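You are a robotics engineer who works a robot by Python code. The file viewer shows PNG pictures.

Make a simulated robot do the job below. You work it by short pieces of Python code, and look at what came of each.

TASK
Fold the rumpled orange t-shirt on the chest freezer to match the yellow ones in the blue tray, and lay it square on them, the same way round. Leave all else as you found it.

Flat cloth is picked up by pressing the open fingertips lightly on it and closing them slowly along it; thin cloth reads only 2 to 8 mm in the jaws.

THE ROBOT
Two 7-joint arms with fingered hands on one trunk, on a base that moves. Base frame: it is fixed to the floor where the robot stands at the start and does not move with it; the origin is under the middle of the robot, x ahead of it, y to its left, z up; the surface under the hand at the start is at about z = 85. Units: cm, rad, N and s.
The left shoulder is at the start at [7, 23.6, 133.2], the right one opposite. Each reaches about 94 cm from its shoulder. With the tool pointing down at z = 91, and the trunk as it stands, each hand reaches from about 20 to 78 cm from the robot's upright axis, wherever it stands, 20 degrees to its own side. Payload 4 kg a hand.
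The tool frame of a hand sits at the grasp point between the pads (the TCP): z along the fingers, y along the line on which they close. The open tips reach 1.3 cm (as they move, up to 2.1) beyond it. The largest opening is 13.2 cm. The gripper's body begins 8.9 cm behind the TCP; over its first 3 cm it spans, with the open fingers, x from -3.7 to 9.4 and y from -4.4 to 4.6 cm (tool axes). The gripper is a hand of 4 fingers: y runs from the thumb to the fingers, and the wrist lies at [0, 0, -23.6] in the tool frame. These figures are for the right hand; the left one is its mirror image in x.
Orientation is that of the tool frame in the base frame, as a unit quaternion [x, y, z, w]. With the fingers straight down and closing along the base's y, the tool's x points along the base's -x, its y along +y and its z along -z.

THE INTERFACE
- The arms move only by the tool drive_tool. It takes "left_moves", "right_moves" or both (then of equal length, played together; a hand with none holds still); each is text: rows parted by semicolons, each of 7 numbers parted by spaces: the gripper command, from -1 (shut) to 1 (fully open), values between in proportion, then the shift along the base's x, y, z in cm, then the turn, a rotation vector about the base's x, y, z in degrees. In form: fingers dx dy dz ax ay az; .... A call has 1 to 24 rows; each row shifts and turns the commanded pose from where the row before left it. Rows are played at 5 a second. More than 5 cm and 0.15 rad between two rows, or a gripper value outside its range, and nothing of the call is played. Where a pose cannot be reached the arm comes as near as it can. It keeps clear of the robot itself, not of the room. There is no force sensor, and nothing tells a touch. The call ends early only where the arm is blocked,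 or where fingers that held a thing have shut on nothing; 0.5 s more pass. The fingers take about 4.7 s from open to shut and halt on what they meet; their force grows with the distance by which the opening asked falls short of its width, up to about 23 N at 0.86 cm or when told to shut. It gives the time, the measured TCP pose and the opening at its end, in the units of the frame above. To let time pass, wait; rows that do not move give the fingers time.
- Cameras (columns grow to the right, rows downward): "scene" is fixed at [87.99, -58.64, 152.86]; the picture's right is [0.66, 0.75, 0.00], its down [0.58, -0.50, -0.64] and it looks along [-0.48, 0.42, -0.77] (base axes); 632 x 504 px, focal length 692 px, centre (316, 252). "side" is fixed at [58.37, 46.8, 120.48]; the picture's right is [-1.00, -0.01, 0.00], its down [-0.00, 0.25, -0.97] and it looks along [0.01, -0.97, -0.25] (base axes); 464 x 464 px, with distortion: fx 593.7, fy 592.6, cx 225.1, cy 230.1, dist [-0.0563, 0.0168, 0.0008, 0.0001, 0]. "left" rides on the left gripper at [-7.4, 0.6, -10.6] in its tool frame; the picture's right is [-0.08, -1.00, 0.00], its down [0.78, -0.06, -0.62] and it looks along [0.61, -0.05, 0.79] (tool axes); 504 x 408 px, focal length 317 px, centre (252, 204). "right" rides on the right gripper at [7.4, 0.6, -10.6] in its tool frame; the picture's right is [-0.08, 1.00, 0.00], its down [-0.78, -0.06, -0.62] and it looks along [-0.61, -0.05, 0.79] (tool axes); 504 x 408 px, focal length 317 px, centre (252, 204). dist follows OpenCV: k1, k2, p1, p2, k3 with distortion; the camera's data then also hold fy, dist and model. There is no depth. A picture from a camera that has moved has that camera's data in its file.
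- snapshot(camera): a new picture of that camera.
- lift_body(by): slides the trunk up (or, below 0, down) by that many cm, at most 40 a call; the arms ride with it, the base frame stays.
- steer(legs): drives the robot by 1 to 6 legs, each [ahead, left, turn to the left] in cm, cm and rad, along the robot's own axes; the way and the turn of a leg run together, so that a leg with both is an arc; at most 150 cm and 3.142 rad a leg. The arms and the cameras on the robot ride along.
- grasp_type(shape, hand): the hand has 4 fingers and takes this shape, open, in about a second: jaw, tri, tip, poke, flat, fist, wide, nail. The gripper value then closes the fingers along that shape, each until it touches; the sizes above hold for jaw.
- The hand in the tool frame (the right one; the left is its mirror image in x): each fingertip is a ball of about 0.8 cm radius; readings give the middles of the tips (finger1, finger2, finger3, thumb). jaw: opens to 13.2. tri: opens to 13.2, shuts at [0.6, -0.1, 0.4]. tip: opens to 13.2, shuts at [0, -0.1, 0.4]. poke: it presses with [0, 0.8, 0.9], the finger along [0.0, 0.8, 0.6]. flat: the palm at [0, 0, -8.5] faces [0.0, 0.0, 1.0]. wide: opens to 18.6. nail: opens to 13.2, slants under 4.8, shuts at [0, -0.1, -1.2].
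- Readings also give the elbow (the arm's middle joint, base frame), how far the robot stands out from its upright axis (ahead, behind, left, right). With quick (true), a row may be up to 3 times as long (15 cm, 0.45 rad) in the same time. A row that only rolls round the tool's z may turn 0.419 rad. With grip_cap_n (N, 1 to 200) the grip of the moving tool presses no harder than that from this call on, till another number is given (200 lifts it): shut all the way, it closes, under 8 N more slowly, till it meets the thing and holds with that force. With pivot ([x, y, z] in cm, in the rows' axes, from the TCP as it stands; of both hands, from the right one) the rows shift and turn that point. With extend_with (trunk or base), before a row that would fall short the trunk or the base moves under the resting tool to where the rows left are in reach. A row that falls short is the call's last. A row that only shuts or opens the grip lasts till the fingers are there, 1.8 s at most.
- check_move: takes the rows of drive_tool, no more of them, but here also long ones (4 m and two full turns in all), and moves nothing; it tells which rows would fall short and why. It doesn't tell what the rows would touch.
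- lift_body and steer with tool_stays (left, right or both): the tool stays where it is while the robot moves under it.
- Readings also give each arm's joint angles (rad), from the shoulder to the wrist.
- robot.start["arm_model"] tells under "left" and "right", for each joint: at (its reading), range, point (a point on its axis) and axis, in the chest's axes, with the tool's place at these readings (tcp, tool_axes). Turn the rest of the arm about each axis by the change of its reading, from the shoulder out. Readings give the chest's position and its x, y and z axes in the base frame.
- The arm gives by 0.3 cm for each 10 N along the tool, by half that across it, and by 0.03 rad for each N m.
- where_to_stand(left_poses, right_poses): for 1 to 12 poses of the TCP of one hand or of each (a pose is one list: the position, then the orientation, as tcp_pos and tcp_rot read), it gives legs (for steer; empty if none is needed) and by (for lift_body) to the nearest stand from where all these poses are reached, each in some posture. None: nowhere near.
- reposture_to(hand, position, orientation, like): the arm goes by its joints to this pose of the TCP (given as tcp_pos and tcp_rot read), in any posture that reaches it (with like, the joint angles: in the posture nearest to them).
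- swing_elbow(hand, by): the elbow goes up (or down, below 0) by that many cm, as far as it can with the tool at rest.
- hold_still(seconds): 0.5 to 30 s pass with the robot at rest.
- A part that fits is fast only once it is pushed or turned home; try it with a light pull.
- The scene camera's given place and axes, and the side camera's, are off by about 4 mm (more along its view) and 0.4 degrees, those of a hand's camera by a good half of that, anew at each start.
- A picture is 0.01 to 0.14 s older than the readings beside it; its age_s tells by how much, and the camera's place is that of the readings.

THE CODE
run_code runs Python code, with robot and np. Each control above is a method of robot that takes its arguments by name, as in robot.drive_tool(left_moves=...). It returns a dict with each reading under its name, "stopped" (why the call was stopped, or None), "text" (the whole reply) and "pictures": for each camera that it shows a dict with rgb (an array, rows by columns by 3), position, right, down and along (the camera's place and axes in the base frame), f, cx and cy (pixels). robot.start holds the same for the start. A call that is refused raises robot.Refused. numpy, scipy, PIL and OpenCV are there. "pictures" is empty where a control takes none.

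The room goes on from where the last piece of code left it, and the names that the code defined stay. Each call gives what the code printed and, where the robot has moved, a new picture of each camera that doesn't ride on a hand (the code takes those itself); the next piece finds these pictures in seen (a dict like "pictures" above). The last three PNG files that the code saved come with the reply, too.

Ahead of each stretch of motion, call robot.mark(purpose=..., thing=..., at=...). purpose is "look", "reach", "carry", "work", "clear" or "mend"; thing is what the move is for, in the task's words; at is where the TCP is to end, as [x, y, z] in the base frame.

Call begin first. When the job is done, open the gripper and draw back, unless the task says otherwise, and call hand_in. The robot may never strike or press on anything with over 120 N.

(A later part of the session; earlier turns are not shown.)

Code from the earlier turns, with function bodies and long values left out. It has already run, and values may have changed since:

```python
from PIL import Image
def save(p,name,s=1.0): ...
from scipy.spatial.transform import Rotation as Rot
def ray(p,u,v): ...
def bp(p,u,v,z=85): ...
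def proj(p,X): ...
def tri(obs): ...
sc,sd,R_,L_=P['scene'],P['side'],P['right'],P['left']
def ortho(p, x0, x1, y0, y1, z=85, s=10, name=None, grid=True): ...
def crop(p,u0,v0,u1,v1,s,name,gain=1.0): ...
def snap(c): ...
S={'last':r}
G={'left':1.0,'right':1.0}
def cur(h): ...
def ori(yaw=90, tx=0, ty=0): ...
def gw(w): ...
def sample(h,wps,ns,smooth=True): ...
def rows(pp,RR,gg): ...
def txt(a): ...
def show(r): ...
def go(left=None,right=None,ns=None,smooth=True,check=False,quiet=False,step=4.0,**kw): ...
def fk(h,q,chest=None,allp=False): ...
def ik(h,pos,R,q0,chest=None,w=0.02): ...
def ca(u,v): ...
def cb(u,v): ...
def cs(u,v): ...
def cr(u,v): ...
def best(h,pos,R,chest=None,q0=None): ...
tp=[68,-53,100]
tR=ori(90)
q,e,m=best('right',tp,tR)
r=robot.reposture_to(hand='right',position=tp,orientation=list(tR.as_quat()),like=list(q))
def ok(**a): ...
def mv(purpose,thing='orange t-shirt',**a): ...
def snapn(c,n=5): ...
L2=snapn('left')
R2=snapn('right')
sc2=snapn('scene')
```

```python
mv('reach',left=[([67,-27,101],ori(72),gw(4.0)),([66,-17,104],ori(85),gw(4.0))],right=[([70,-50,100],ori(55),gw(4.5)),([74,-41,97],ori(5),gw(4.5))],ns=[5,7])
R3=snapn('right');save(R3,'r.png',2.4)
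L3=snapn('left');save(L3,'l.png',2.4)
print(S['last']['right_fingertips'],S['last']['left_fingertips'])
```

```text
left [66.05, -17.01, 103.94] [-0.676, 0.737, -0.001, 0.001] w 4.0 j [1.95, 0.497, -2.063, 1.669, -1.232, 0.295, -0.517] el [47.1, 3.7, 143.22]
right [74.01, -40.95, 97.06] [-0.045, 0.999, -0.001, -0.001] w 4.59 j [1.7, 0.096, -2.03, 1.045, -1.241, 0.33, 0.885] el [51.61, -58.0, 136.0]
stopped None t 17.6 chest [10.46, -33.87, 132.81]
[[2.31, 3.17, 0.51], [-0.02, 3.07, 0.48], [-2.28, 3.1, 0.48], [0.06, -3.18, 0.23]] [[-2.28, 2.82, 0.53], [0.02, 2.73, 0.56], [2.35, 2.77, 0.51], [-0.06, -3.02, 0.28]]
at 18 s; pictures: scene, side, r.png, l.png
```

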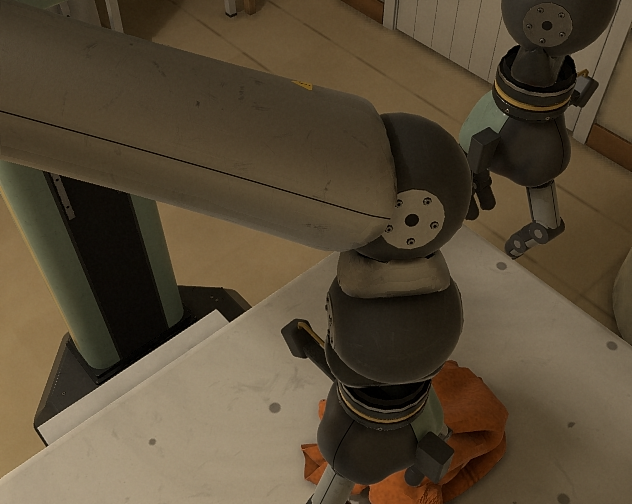

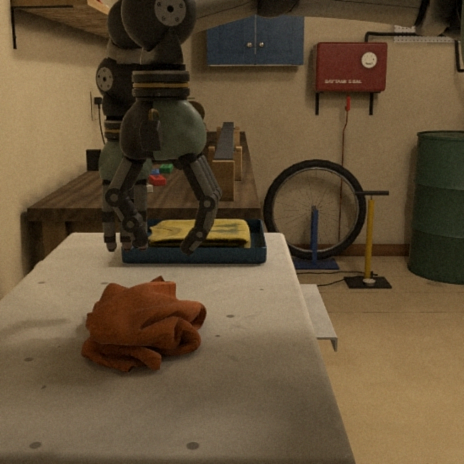

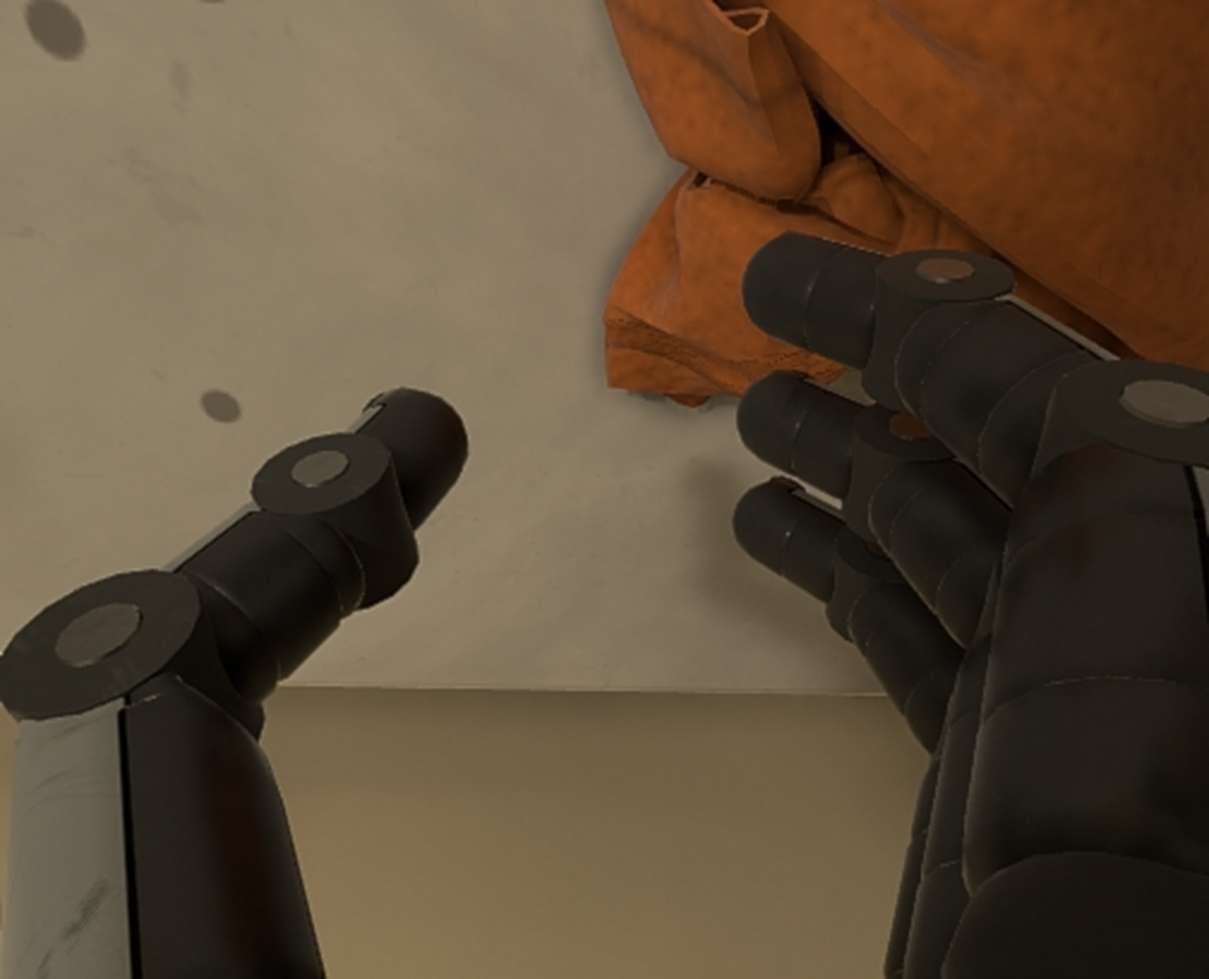

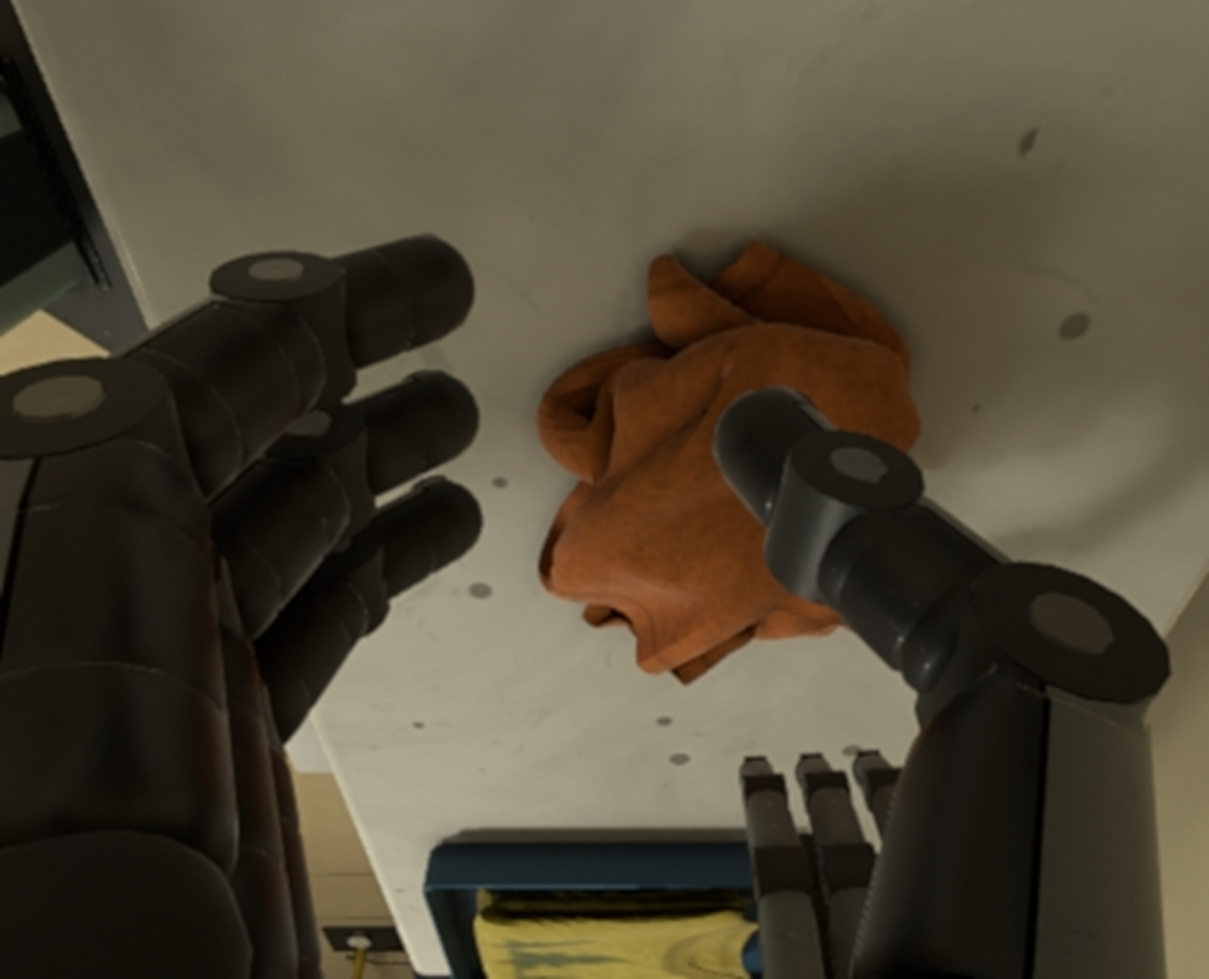

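```python
def f24(p,u,v): return (p,u/2.4-.5,v/2.4-.5)
def r2(u,v): return (R2,135+u/7-.5,190+v/7-.5)
def l2(u,v): return (L2,300+u/6-.5,v/6-.5)
print('tip',tri([f24(R3,609,386),r2(75,152),ca(48,390)]),tri([f24(R3,609,386),r2(75,152),l2(765,728)]))
print('seam0',tri([f24(R3,606,318),r2(215,120),ca(130,337)]))
print('hole',tri([f24(R3,700,182),r2(585,325),ca(408,400)]))
print('puff',tri([f24(R3,685,195),r2(560,285),ca(385,375)]))
print('edge',bp(R3,690/2.4,168/2.4,85.5),bp(R3,640/2.4,235/2.4,85.5),bp(*r2(600,240),85.5),bp(*r2(400,170),85.5))
crop(R3,230,50,400,190,7,'a.png',2.0)
ortho(R3,62,86,-48,-26,z=86.5,s=36,name='b.png');ortho(R2,62,86,-48,-26,z=86.5,s=36,name='c.png')
```

```text
tip (array([ 79.68, -40.73,  85.55]), [0.25, 0.16, 0.09]) (array([ 79.59, -41.04,  86.2 ]), [0.58, 0.1, 0.59])
seam0 (array([ 77.57, -40.86,  85.16]), [0.39, 0.25, 0.14])
hole (array([ 72.46, -38.54,  87.55]), [0.19, 0.06, 0.16])
puff (array([ 72.86, -38.83,  86.98]), [0.1, 0.05, 0.1])
edge [ 72.51 -38.55  85.5 ] [ 74.4  -39.86  85.5 ] [ 72.48 -38.27  85.5 ] [ 75.22 -39.88  85.5 ]
at 18 s; pictures: a.png, b.png, c.png
```

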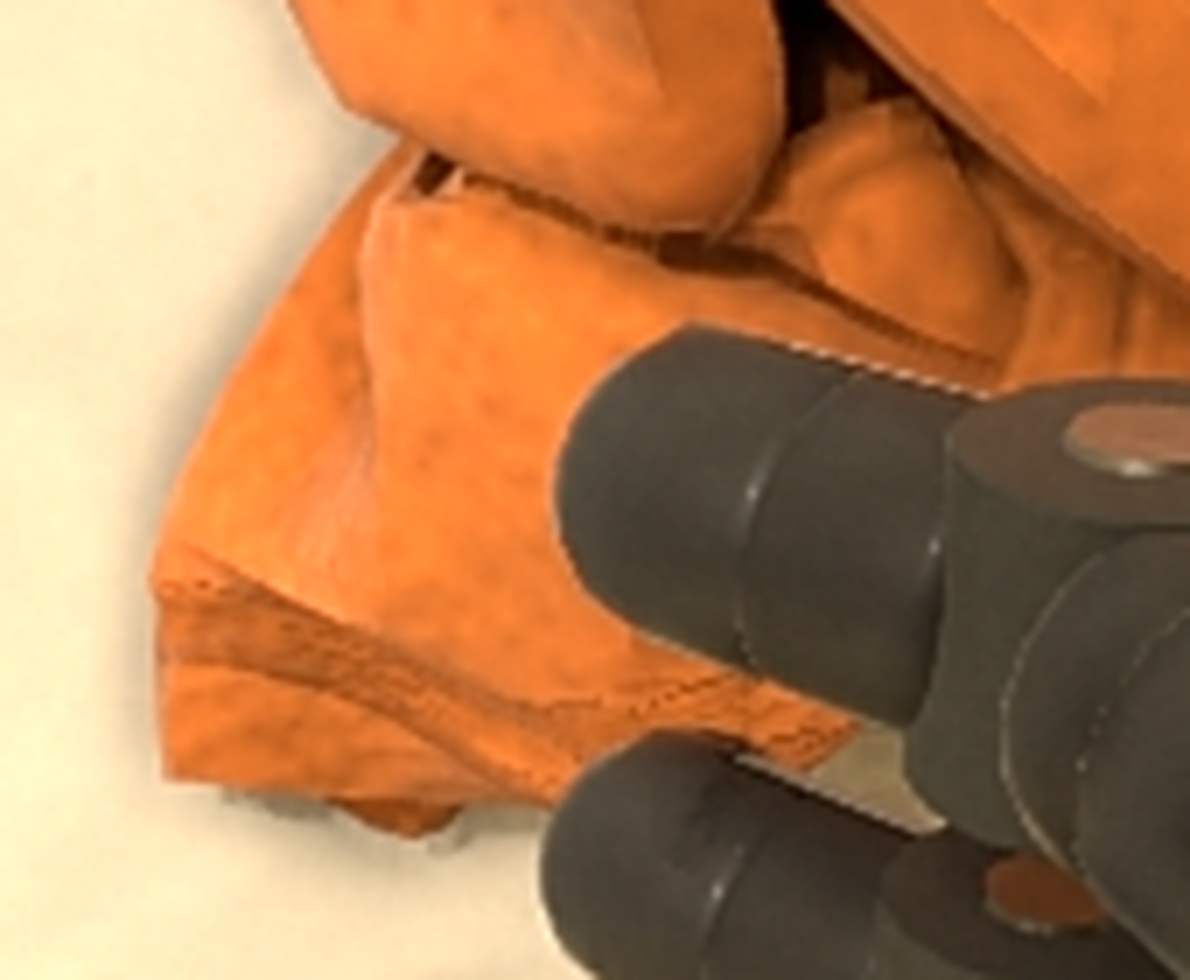

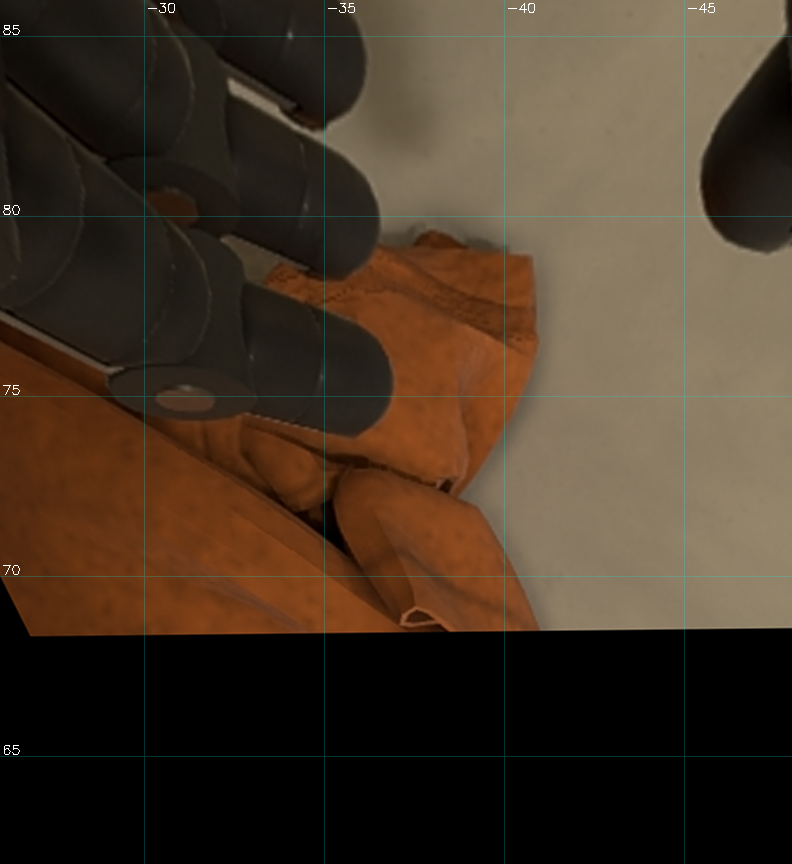

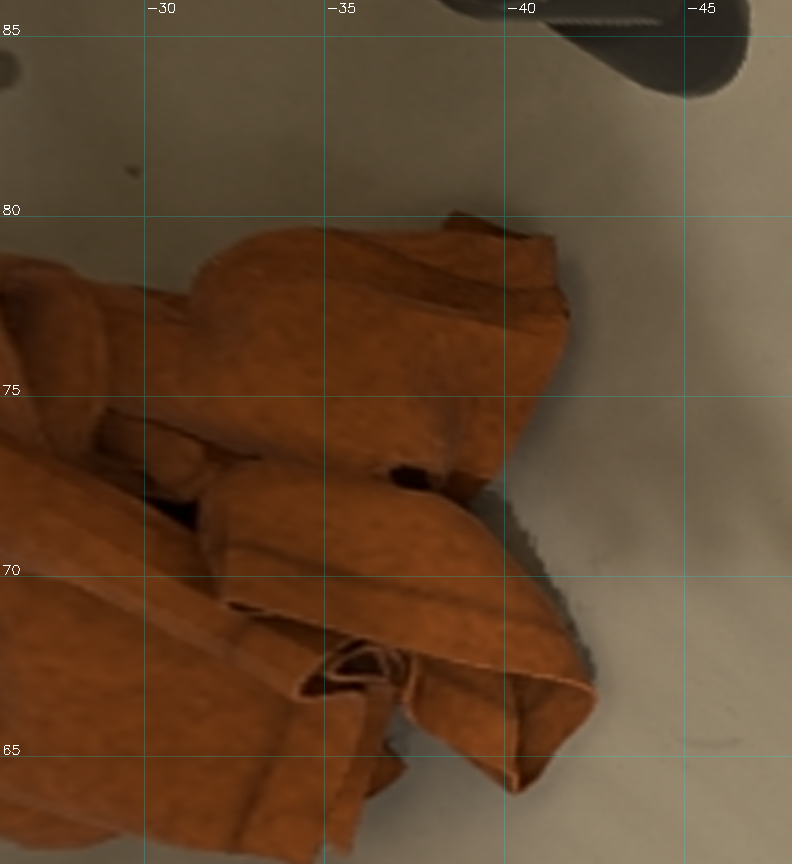

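```python
mv('reach',right=[([74.4,-40.0,91],ori(-18),gw(4.2)),([74.5,-39.4,86.2],ori(-20),gw(4.2))],ns=[4,4])
print(S['last']['right_fingertips'])
R4=snapn('right',2);save(R4,'r.png',2)
```

```text
left [65.94, -16.9, 104.0] [-0.676, 0.737, -0.001, 0.001] w 4.0 j [1.948, 0.496, -2.063, 1.663, -1.232, 0.295, -0.518] el [47.1, 3.7, 143.22]
right [74.6, -39.22, 86.72] [0.173, 0.985, 0.002, 0.002] w 4.19 j [1.459, -0.033, -2.019, 0.728, -1.175, 0.244, 1.182] el [51.11, -53.51, 127.71]
stopped None t 19.6 chest [10.23, -33.76, 132.82]
[[2.21, 2.69, 0.41], [-0.01, 2.7, 0.34], [-2.32, 2.79, 0.46], [0.02, -3.07, 0.38]]
at 20 s; pictures: scene, side, r.png
```

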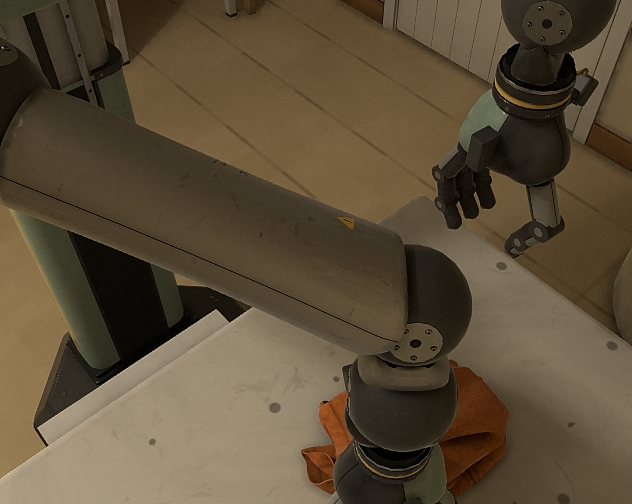

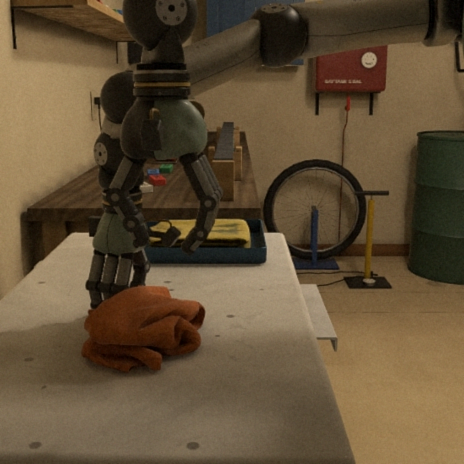

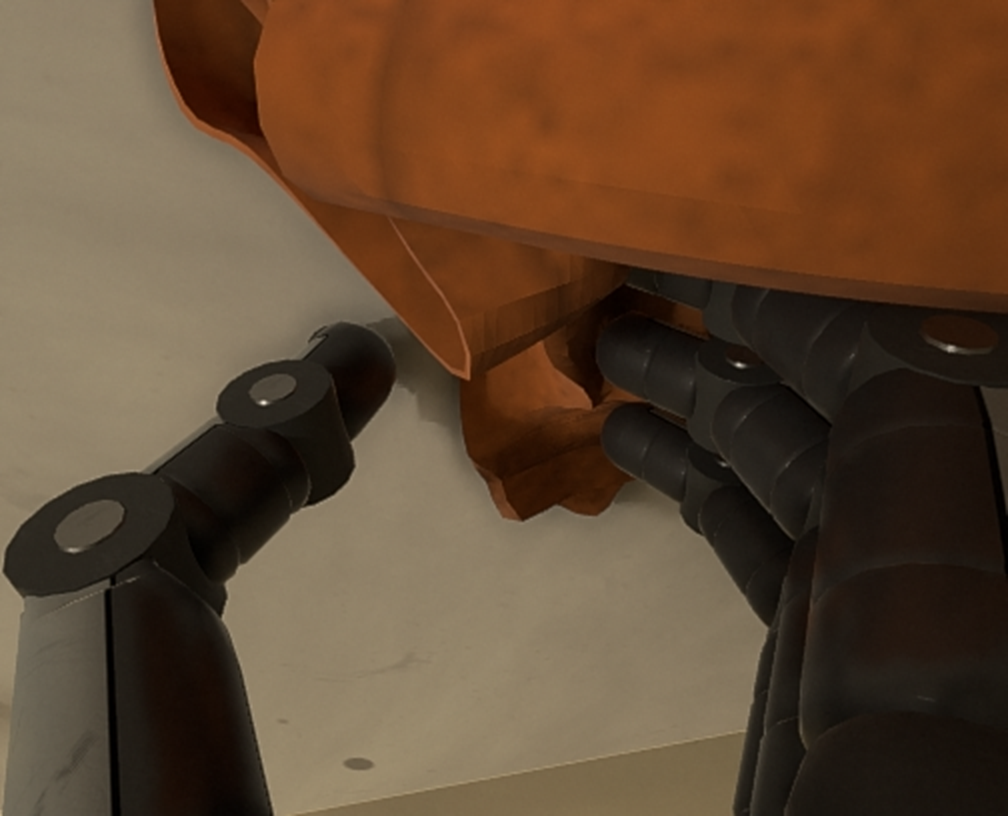

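```python
def raw(left=None,right=None,**kw):
    a={}
    if left is not None: a['left_moves']=txt(np.array(left,float))
    if right is not None: a['right_moves']=txt(np.array(right,float))
    r=robot.drive_tool(**a,**kw);S['last']=r
    if left is not None: G['left']=left[-1][0]
    if right is not None: G['right']=right[-1][0]
    show(r);return r
robot.mark(purpose="reach",thing="orange t-shirt",at=[74.5,-39.3,86.5])
r=raw(right=[[gw(3.2),0,0,0,0,0,0],[gw(2.2),0,0,0,0,0,0],[gw(1.3),0,0,0,0,0,0],[-1,0,0,0,0,0,0],[-1,0,0,0,0,0,0]])
print(r['right_fingertips'])
R4=snapn('right',2);save(R4,'r.png',2)
```

```text
left [66.03, -16.88, 104.0] [-0.676, 0.737, -0.001, 0.001] w 4.0 j [1.95, 0.496, -2.063, 1.665, -1.234, 0.295, -0.518] el [47.1, 3.7, 143.22]
right [74.62, -39.22, 86.57] [0.173, 0.985, 0.001, 0.001] w 0.87 j [1.457, -0.037, -2.021, 0.721, -1.176, 0.248, 1.18] el [51.1, -53.39, 127.6]
stopped None t 22.6 chest [10.37, -33.76, 132.82]
[[2.33, 0.52, 0.11], [-0.02, 1.39, 0.28], [-2.31, 0.14, 0.02], [0.04, -0.1, -0.17]]
at 23 s; pictures: scene, side, r.png
```

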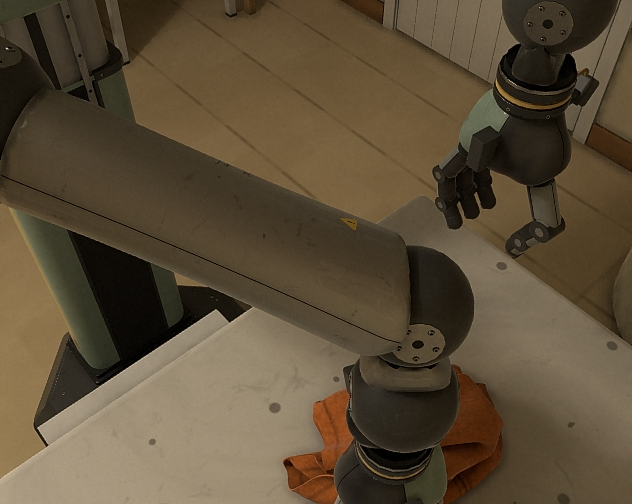

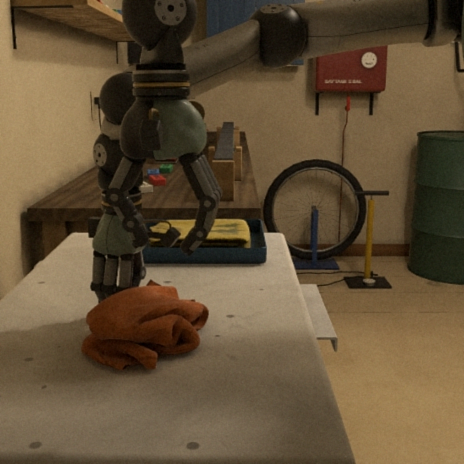

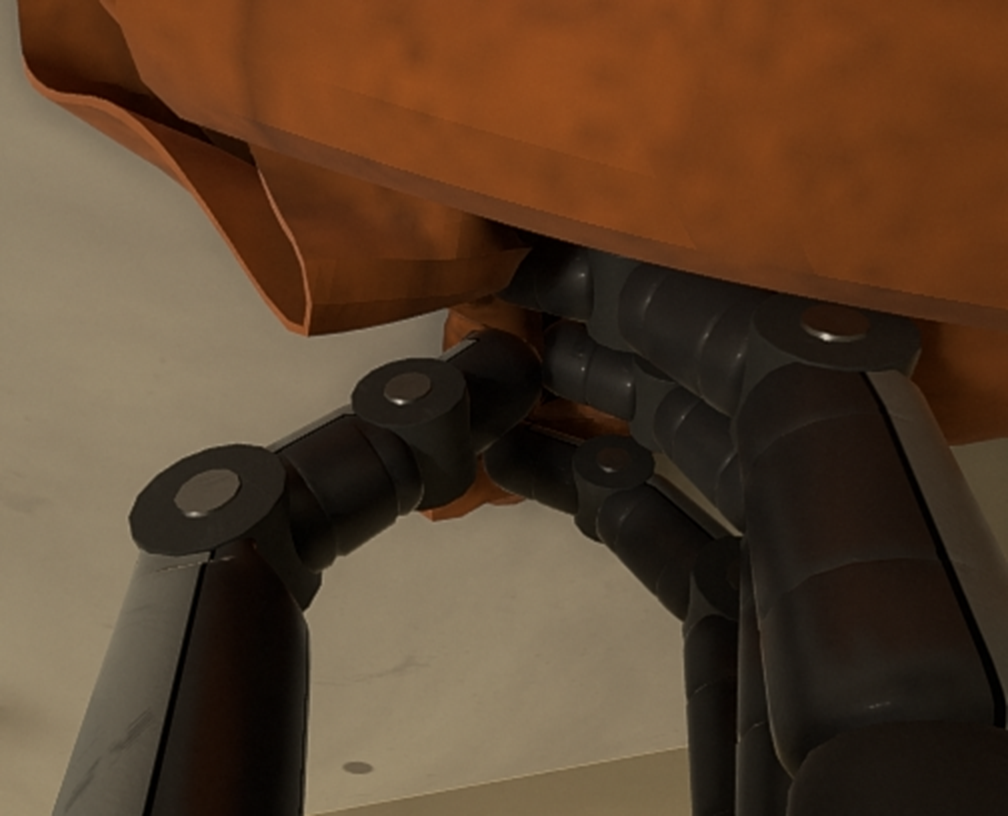

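```python
mv('carry',right=[([74.6,-40,91.5],ori(-15),-1)],ns=[4])
print(S['last']['right_fingertips'])
R4=snapn('right',2);save(R4,'r.png',2)
```

```text
left [66.08, -16.9, 103.97] [-0.676, 0.737, -0.001, 0.001] w 4.0 j [1.95, 0.497, -2.063, 1.667, -1.234, 0.295, -0.517] el [47.1, 3.7, 143.22]
right [74.43, -40.31, 91.02] [0.132, 0.991, -0.002, 0.0] w 0.0 j [1.548, 0.045, -1.976, 0.881, -1.236, 0.232, 1.141] el [51.59, -56.2, 130.8]
stopped None t 24.6 chest [10.47, -33.78, 132.81]
[[2.29, -0.3, 0.0], [0.03, 1.61, 0.6], [-2.29, -0.49, 0.05], [-0.04, 0.15, -0.13]]
at 25 s; pictures: scene, side, r.png
```

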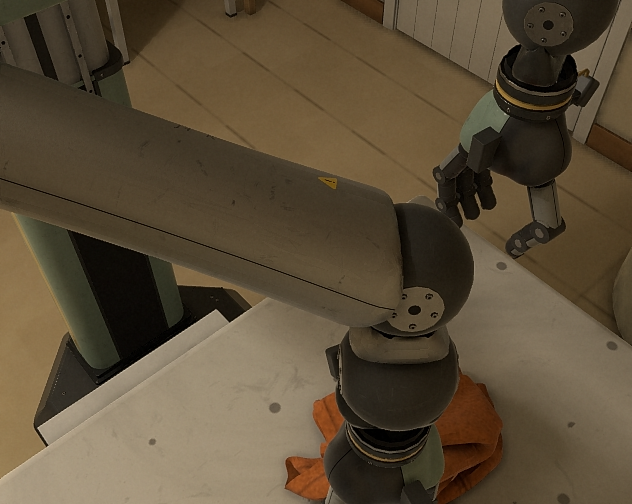

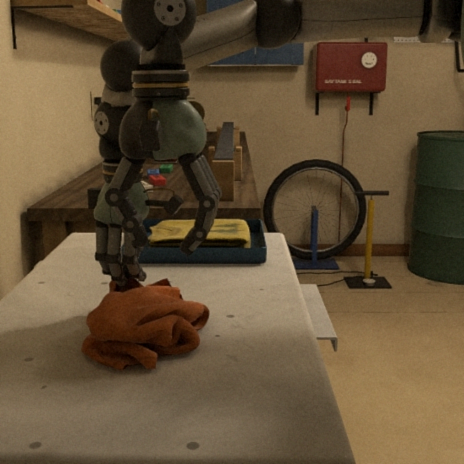

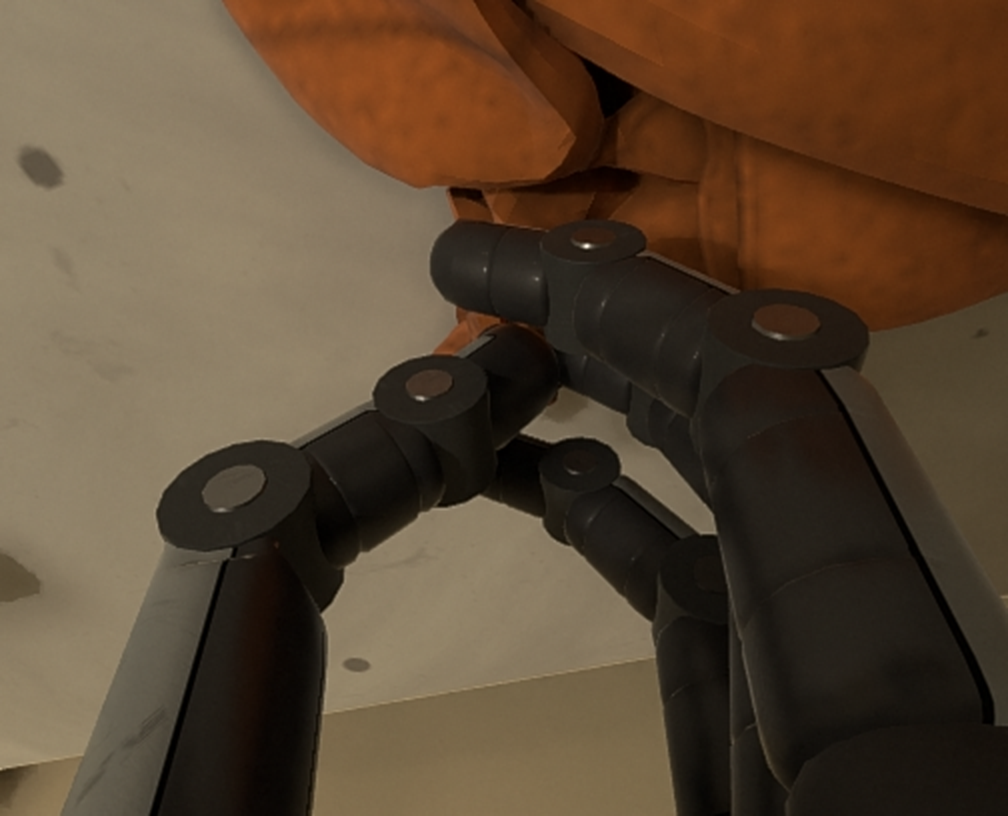

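```python
s4=snapn('side');crop(s4,70,235,190,335,8,'a.png',2.0)
L4=snapn('left');crop(L4,220,130,440,330,5,'b.png',1.8)
crop(snapn('scene'),270,380,520,504,4,'c.png',1.6)
```

```text
at 25 s; pictures: a.png, b.png, c.png
```

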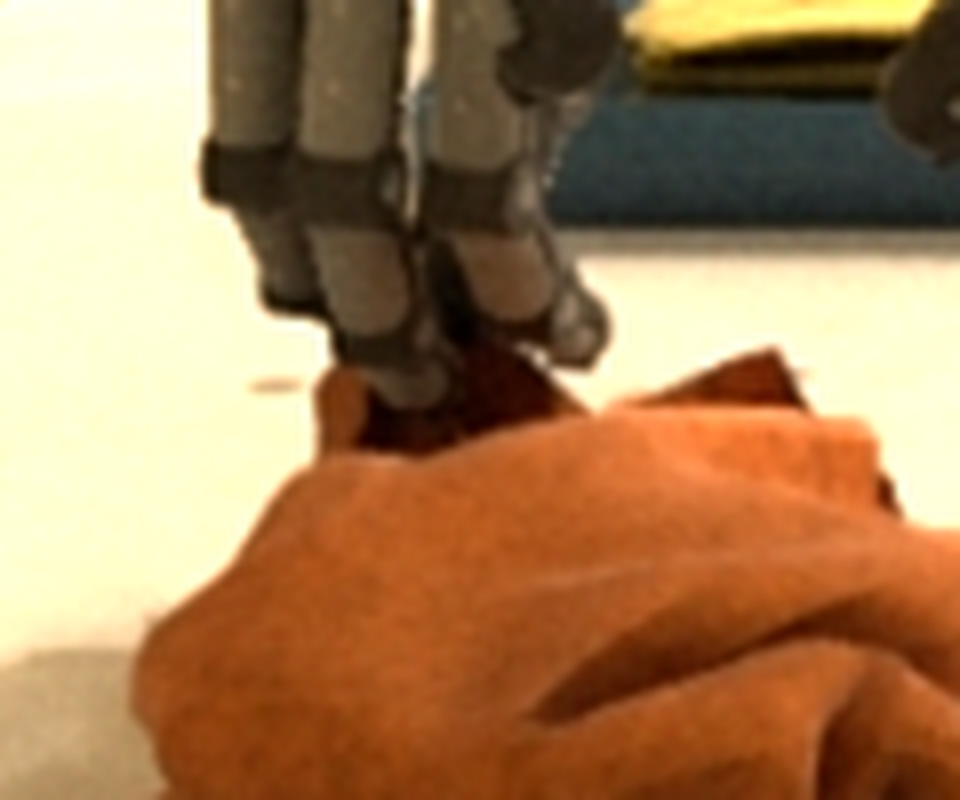

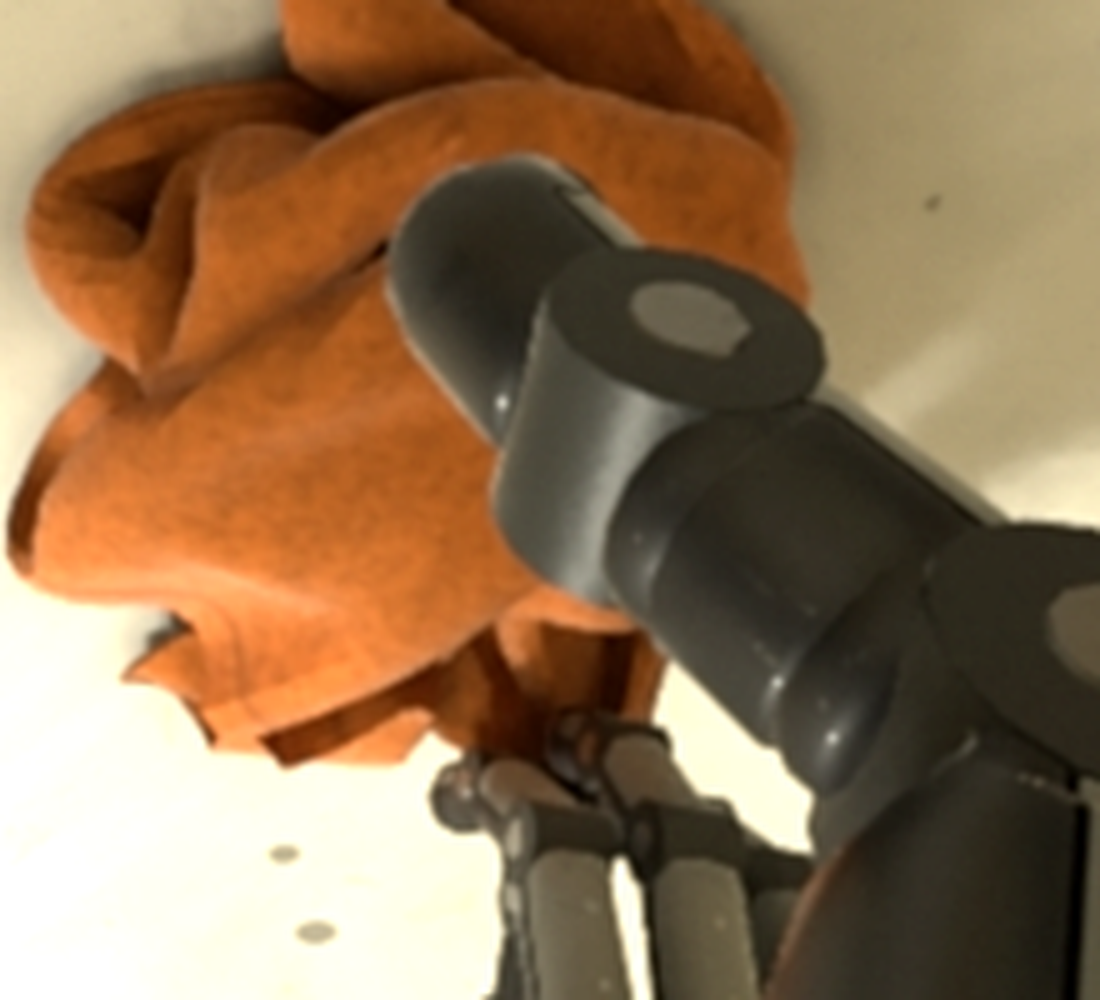

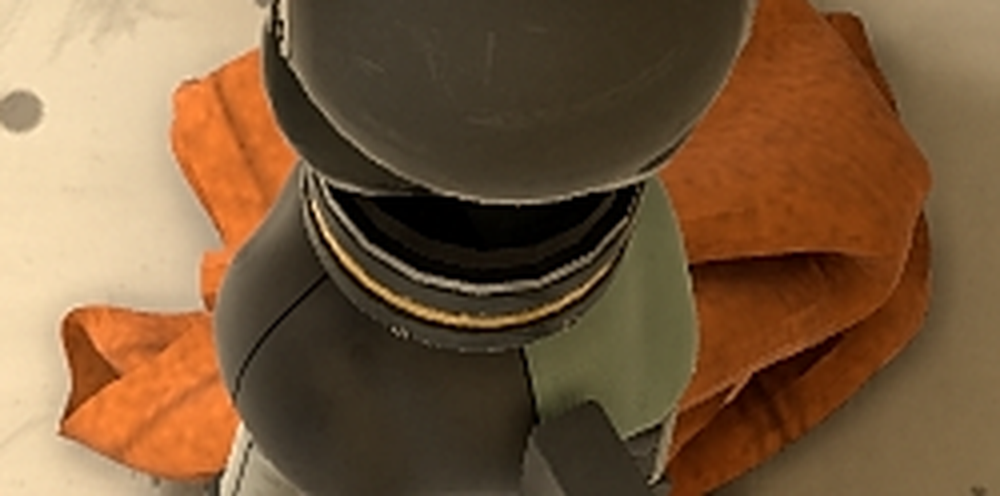

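```python
CMD={h:(np.array(S['last'][h+'_tcp_pos'],float),Rot.from_quat(S['last'][h+'_tcp_rot'])) for h in ['left','right']}
def meas(h):
    r=S['last'];return np.array(r[h+'_tcp_pos'],float),Rot.from_quat(r[h+'_tcp_rot'])
def cur(h): return CMD[h]
def sync(h=None):
    for k in ([h] if h else ['left','right']): CMD[k]=meas(k)
_dt=robot.drive_tool
def drive(A,**kw):
    r=robot.drive_tool(**{h+'_moves':txt(a) for h,a in A.items()},**kw);S['last']=r
    for h,a in A.items():
        p,R=CMD[h]
        for x in a: p=p+np.array(x[1:4]);R=Rot.from_rotvec(np.radians(x[4:7]))*R
        CMD[h]=(p,R);G[h]=float(a[-1][0])
    bad=bool(r['stopped']) or 'short' in r['text']
    for h in ['left','right']:
        if np.linalg.norm(CMD[h][0]-meas(h)[0])>1.5 or (bad and h in A): print('resync',h,CMD[h][0],meas(h)[0]);sync(h)
    if bad: print(r['text'][:500])
    return r,bad
def go(left=None,right=None,ns=None,smooth=True,check=False,quiet=False,step=4.0,**kw):
    W={h:w for h,w in (('left',left),('right',right)) if w is not None}
    A={h:rows(*sample(h,w,ns,smooth)) for h,w in W.items()}
    N=sum(ns)
    lim=(15,0.45) if kw.get('quick') else (5,0.15)
    for h,a in A.items():
        m1=np.linalg.norm(a[:,1:4],axis=1).max();m2=np.radians(np.linalg.norm(a[:,4:],axis=1).max())
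        if not check: assert m1<=lim[0] and m2<=lim[1],(h,m1,m2)
    if check:
        if N>24:
            k=int(np.ceil(N/24));B={}
            for h,w in W.items():
                pp,RR,gg=sample(h,w,ns,smooth);idx=list(range(0,N,k))+[N]
                B[h]=rows(pp[idx],RR[idx],[gg[i] for i in idx])
            A=B
        print(N,robot.check_move(**{h+'_moves':txt(a) for h,a in A.items()})['text']);return
    nch=int(np.ceil(N/24));edges=np.linspace(0,N,nch+1).round().astype(int)
    for a0,a1 in zip(edges[:-1],edges[1:]):
        r,bad=drive({h:a[a0:a1] for h,a in A.items()},**kw)
        if bad: break
    show(r);return r
def raw(left=None,right=None,**kw):
    r,bad=drive({h:np.array(a,float) for h,a in (('left',left),('right',right)) if a is not None},**kw);show(r);return r
mv('carry',right=[([72,-42,100],ori(20),-1),([67,-44,110],ori(70),-1)],left=[([66,-14,105],ori(87),1),([66,-11,106],ori(90),1)],ns=[5,7])
L4=snapn('left',2);save(L4,'l.png',2)
```

```text
left [65.93, -11.19, 106.02] [-0.706, 0.708, 0.0, 0.0] w 13.2 j [1.995, 0.621, -2.08, 1.689, -1.279, 0.305, -0.546] el [44.8, 7.6, 144.1]
right [66.9, -44.01, 109.99] [-0.573, 0.82, 0.001, -0.002] w 0.0 j [2.037, 0.314, -2.035, 1.559, -1.267, 0.445, -0.014] el [47.71, -65.59, 147.19]
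stopped None t 28.0 chest [10.43, -33.78, 133.18]
at 28 s; pictures: scene, side, l.png
```

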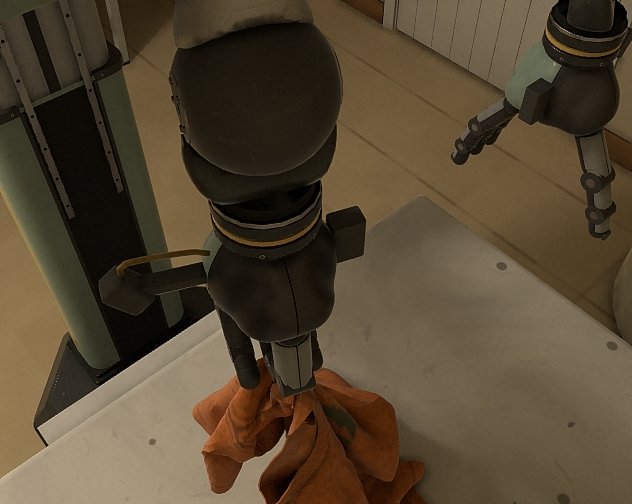

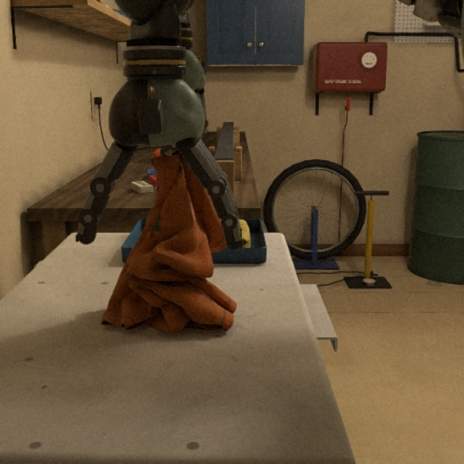

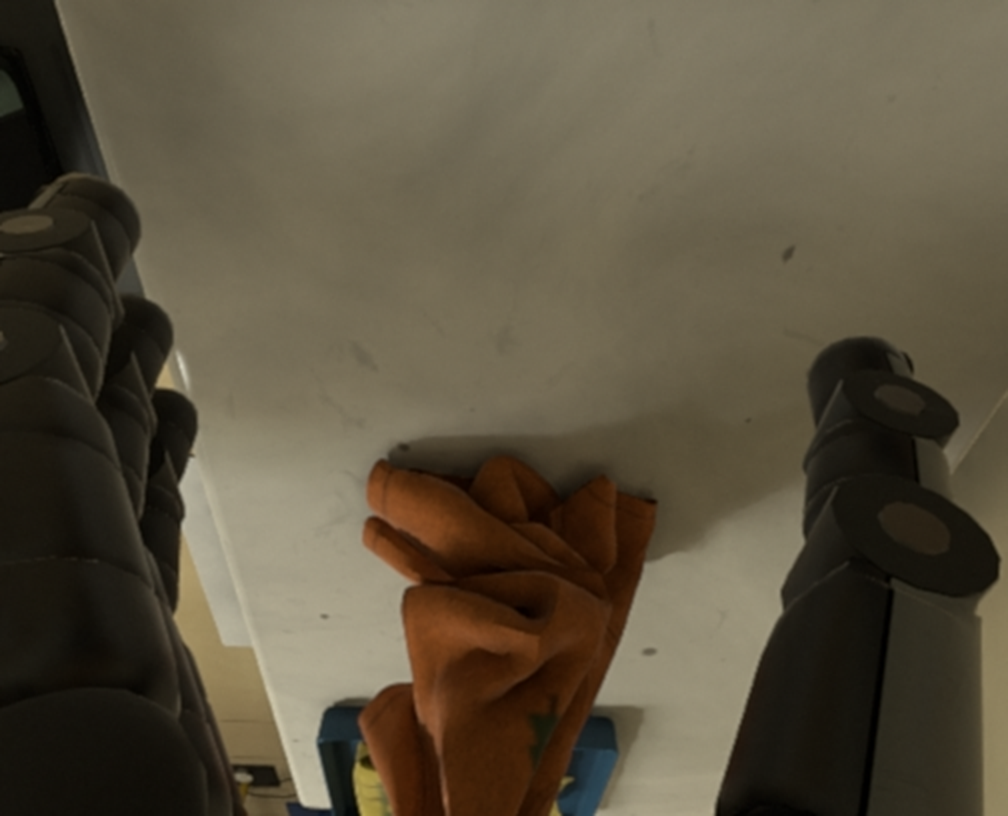

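```python
robot.mark(purpose="carry",thing="orange t-shirt",at=[67,-44,122])
r=robot.lift_body(by=12);S['last']=r;sync();show(r)
mv('carry',right=[([64,-41,135],ori(90,30),-1)],left=[([64,-11,120],ori(90,-35),1)],ns=[8])
L4=snapn('left',2);save(L4,'l.png',2)
s4=snapn('side');crop(s4,70,0,300,360,3,'a.png',1.7)
```

```text
left [66.0, -11.13, 117.9] [-0.706, 0.708, 0.0, 0.0] w 13.2 j [2.002, 0.62, -2.096, 1.691, -1.267, 0.309, -0.543] el [44.78, 7.59, 156.3]
right [67.04, -44.0, 121.94] [-0.573, 0.82, 0.002, -0.002] w 0.0 j [2.046, 0.309, -2.051, 1.56, -1.25, 0.454, -0.007] el [47.69, -65.4, 159.5]
stopped None t 30.2 chest [10.55, -33.78, 145.24]
left [63.91, -10.94, 120.12] [-0.674, 0.676, -0.212, -0.21] w 13.2 j [1.888, 1.045, -1.967, 1.74, -0.984, 0.581, -0.738] el [36.29, 18.31, 150.29]
right [63.89, -40.9, 135.12] [0.684, -0.682, -0.182, -0.185] w 0.0 j [2.114, 0.693, -1.813, 1.761, -1.049, 0.639, -0.278] el [41.69, -77.3, 159.41]
stopped None t 32.4 chest [10.36, -33.77, 145.25]
at 33 s; pictures: scene, side, l.png, a.png
```

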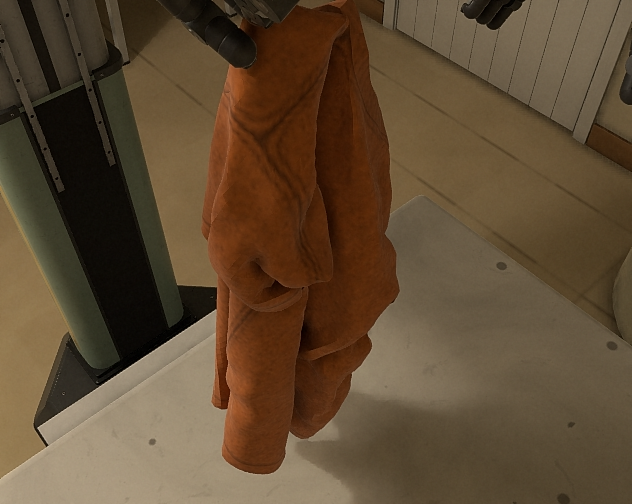

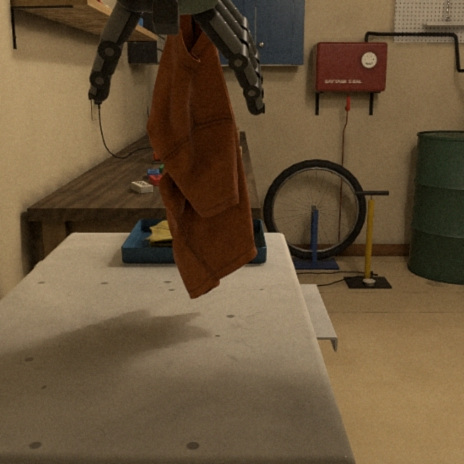

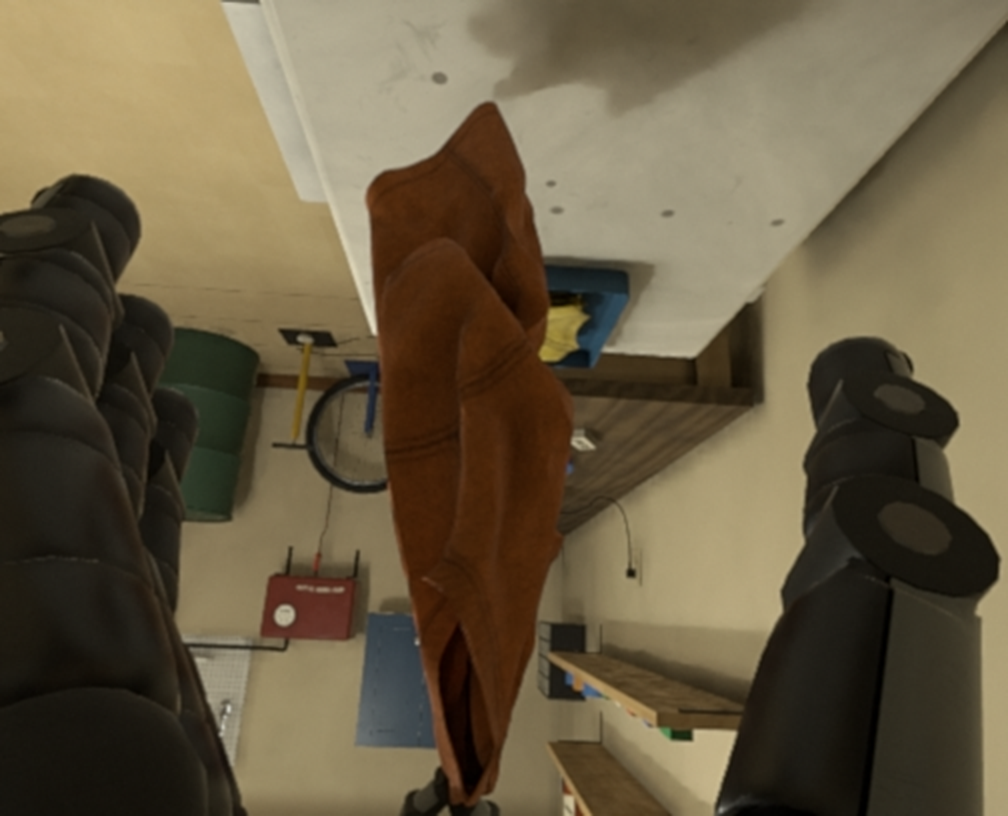

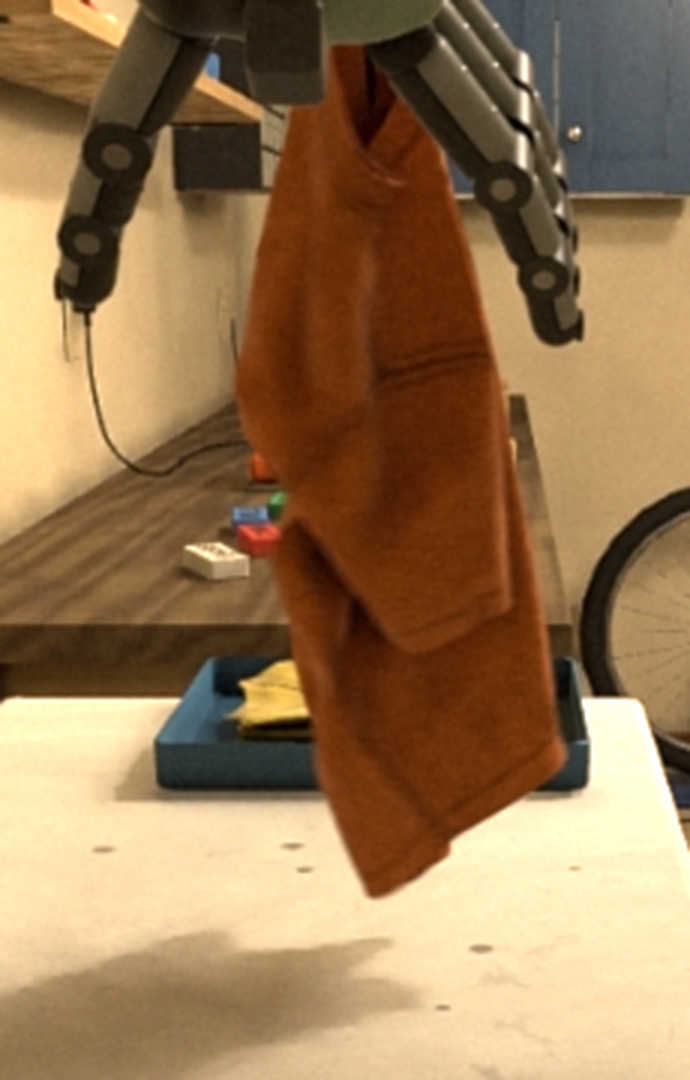

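```python
L5=snapn('left');s5=snapn('side');c5=snapn('scene');R5=snapn('right')
def cropr(p,u0,v0,u1,v1,s,name,gain=1.0,rot=False):
    crop(p,u0,v0,u1,v1,s,name,gain)
    if rot: Image.open(name).rotate(180).save(name)
crop(L5,170,160,310,408,5,'a.png',2.2)
crop(c5,180,0,420,480,2.5,'b.png',1.7)
save(R5,'r.png',2)
print(L5['position'],L5['along'])
```

```text
[ 63.35   1.14 124.66] [ 0.05 -0.95 -0.3 ]
at 35 s; pictures: a.png, b.png, r.png
```

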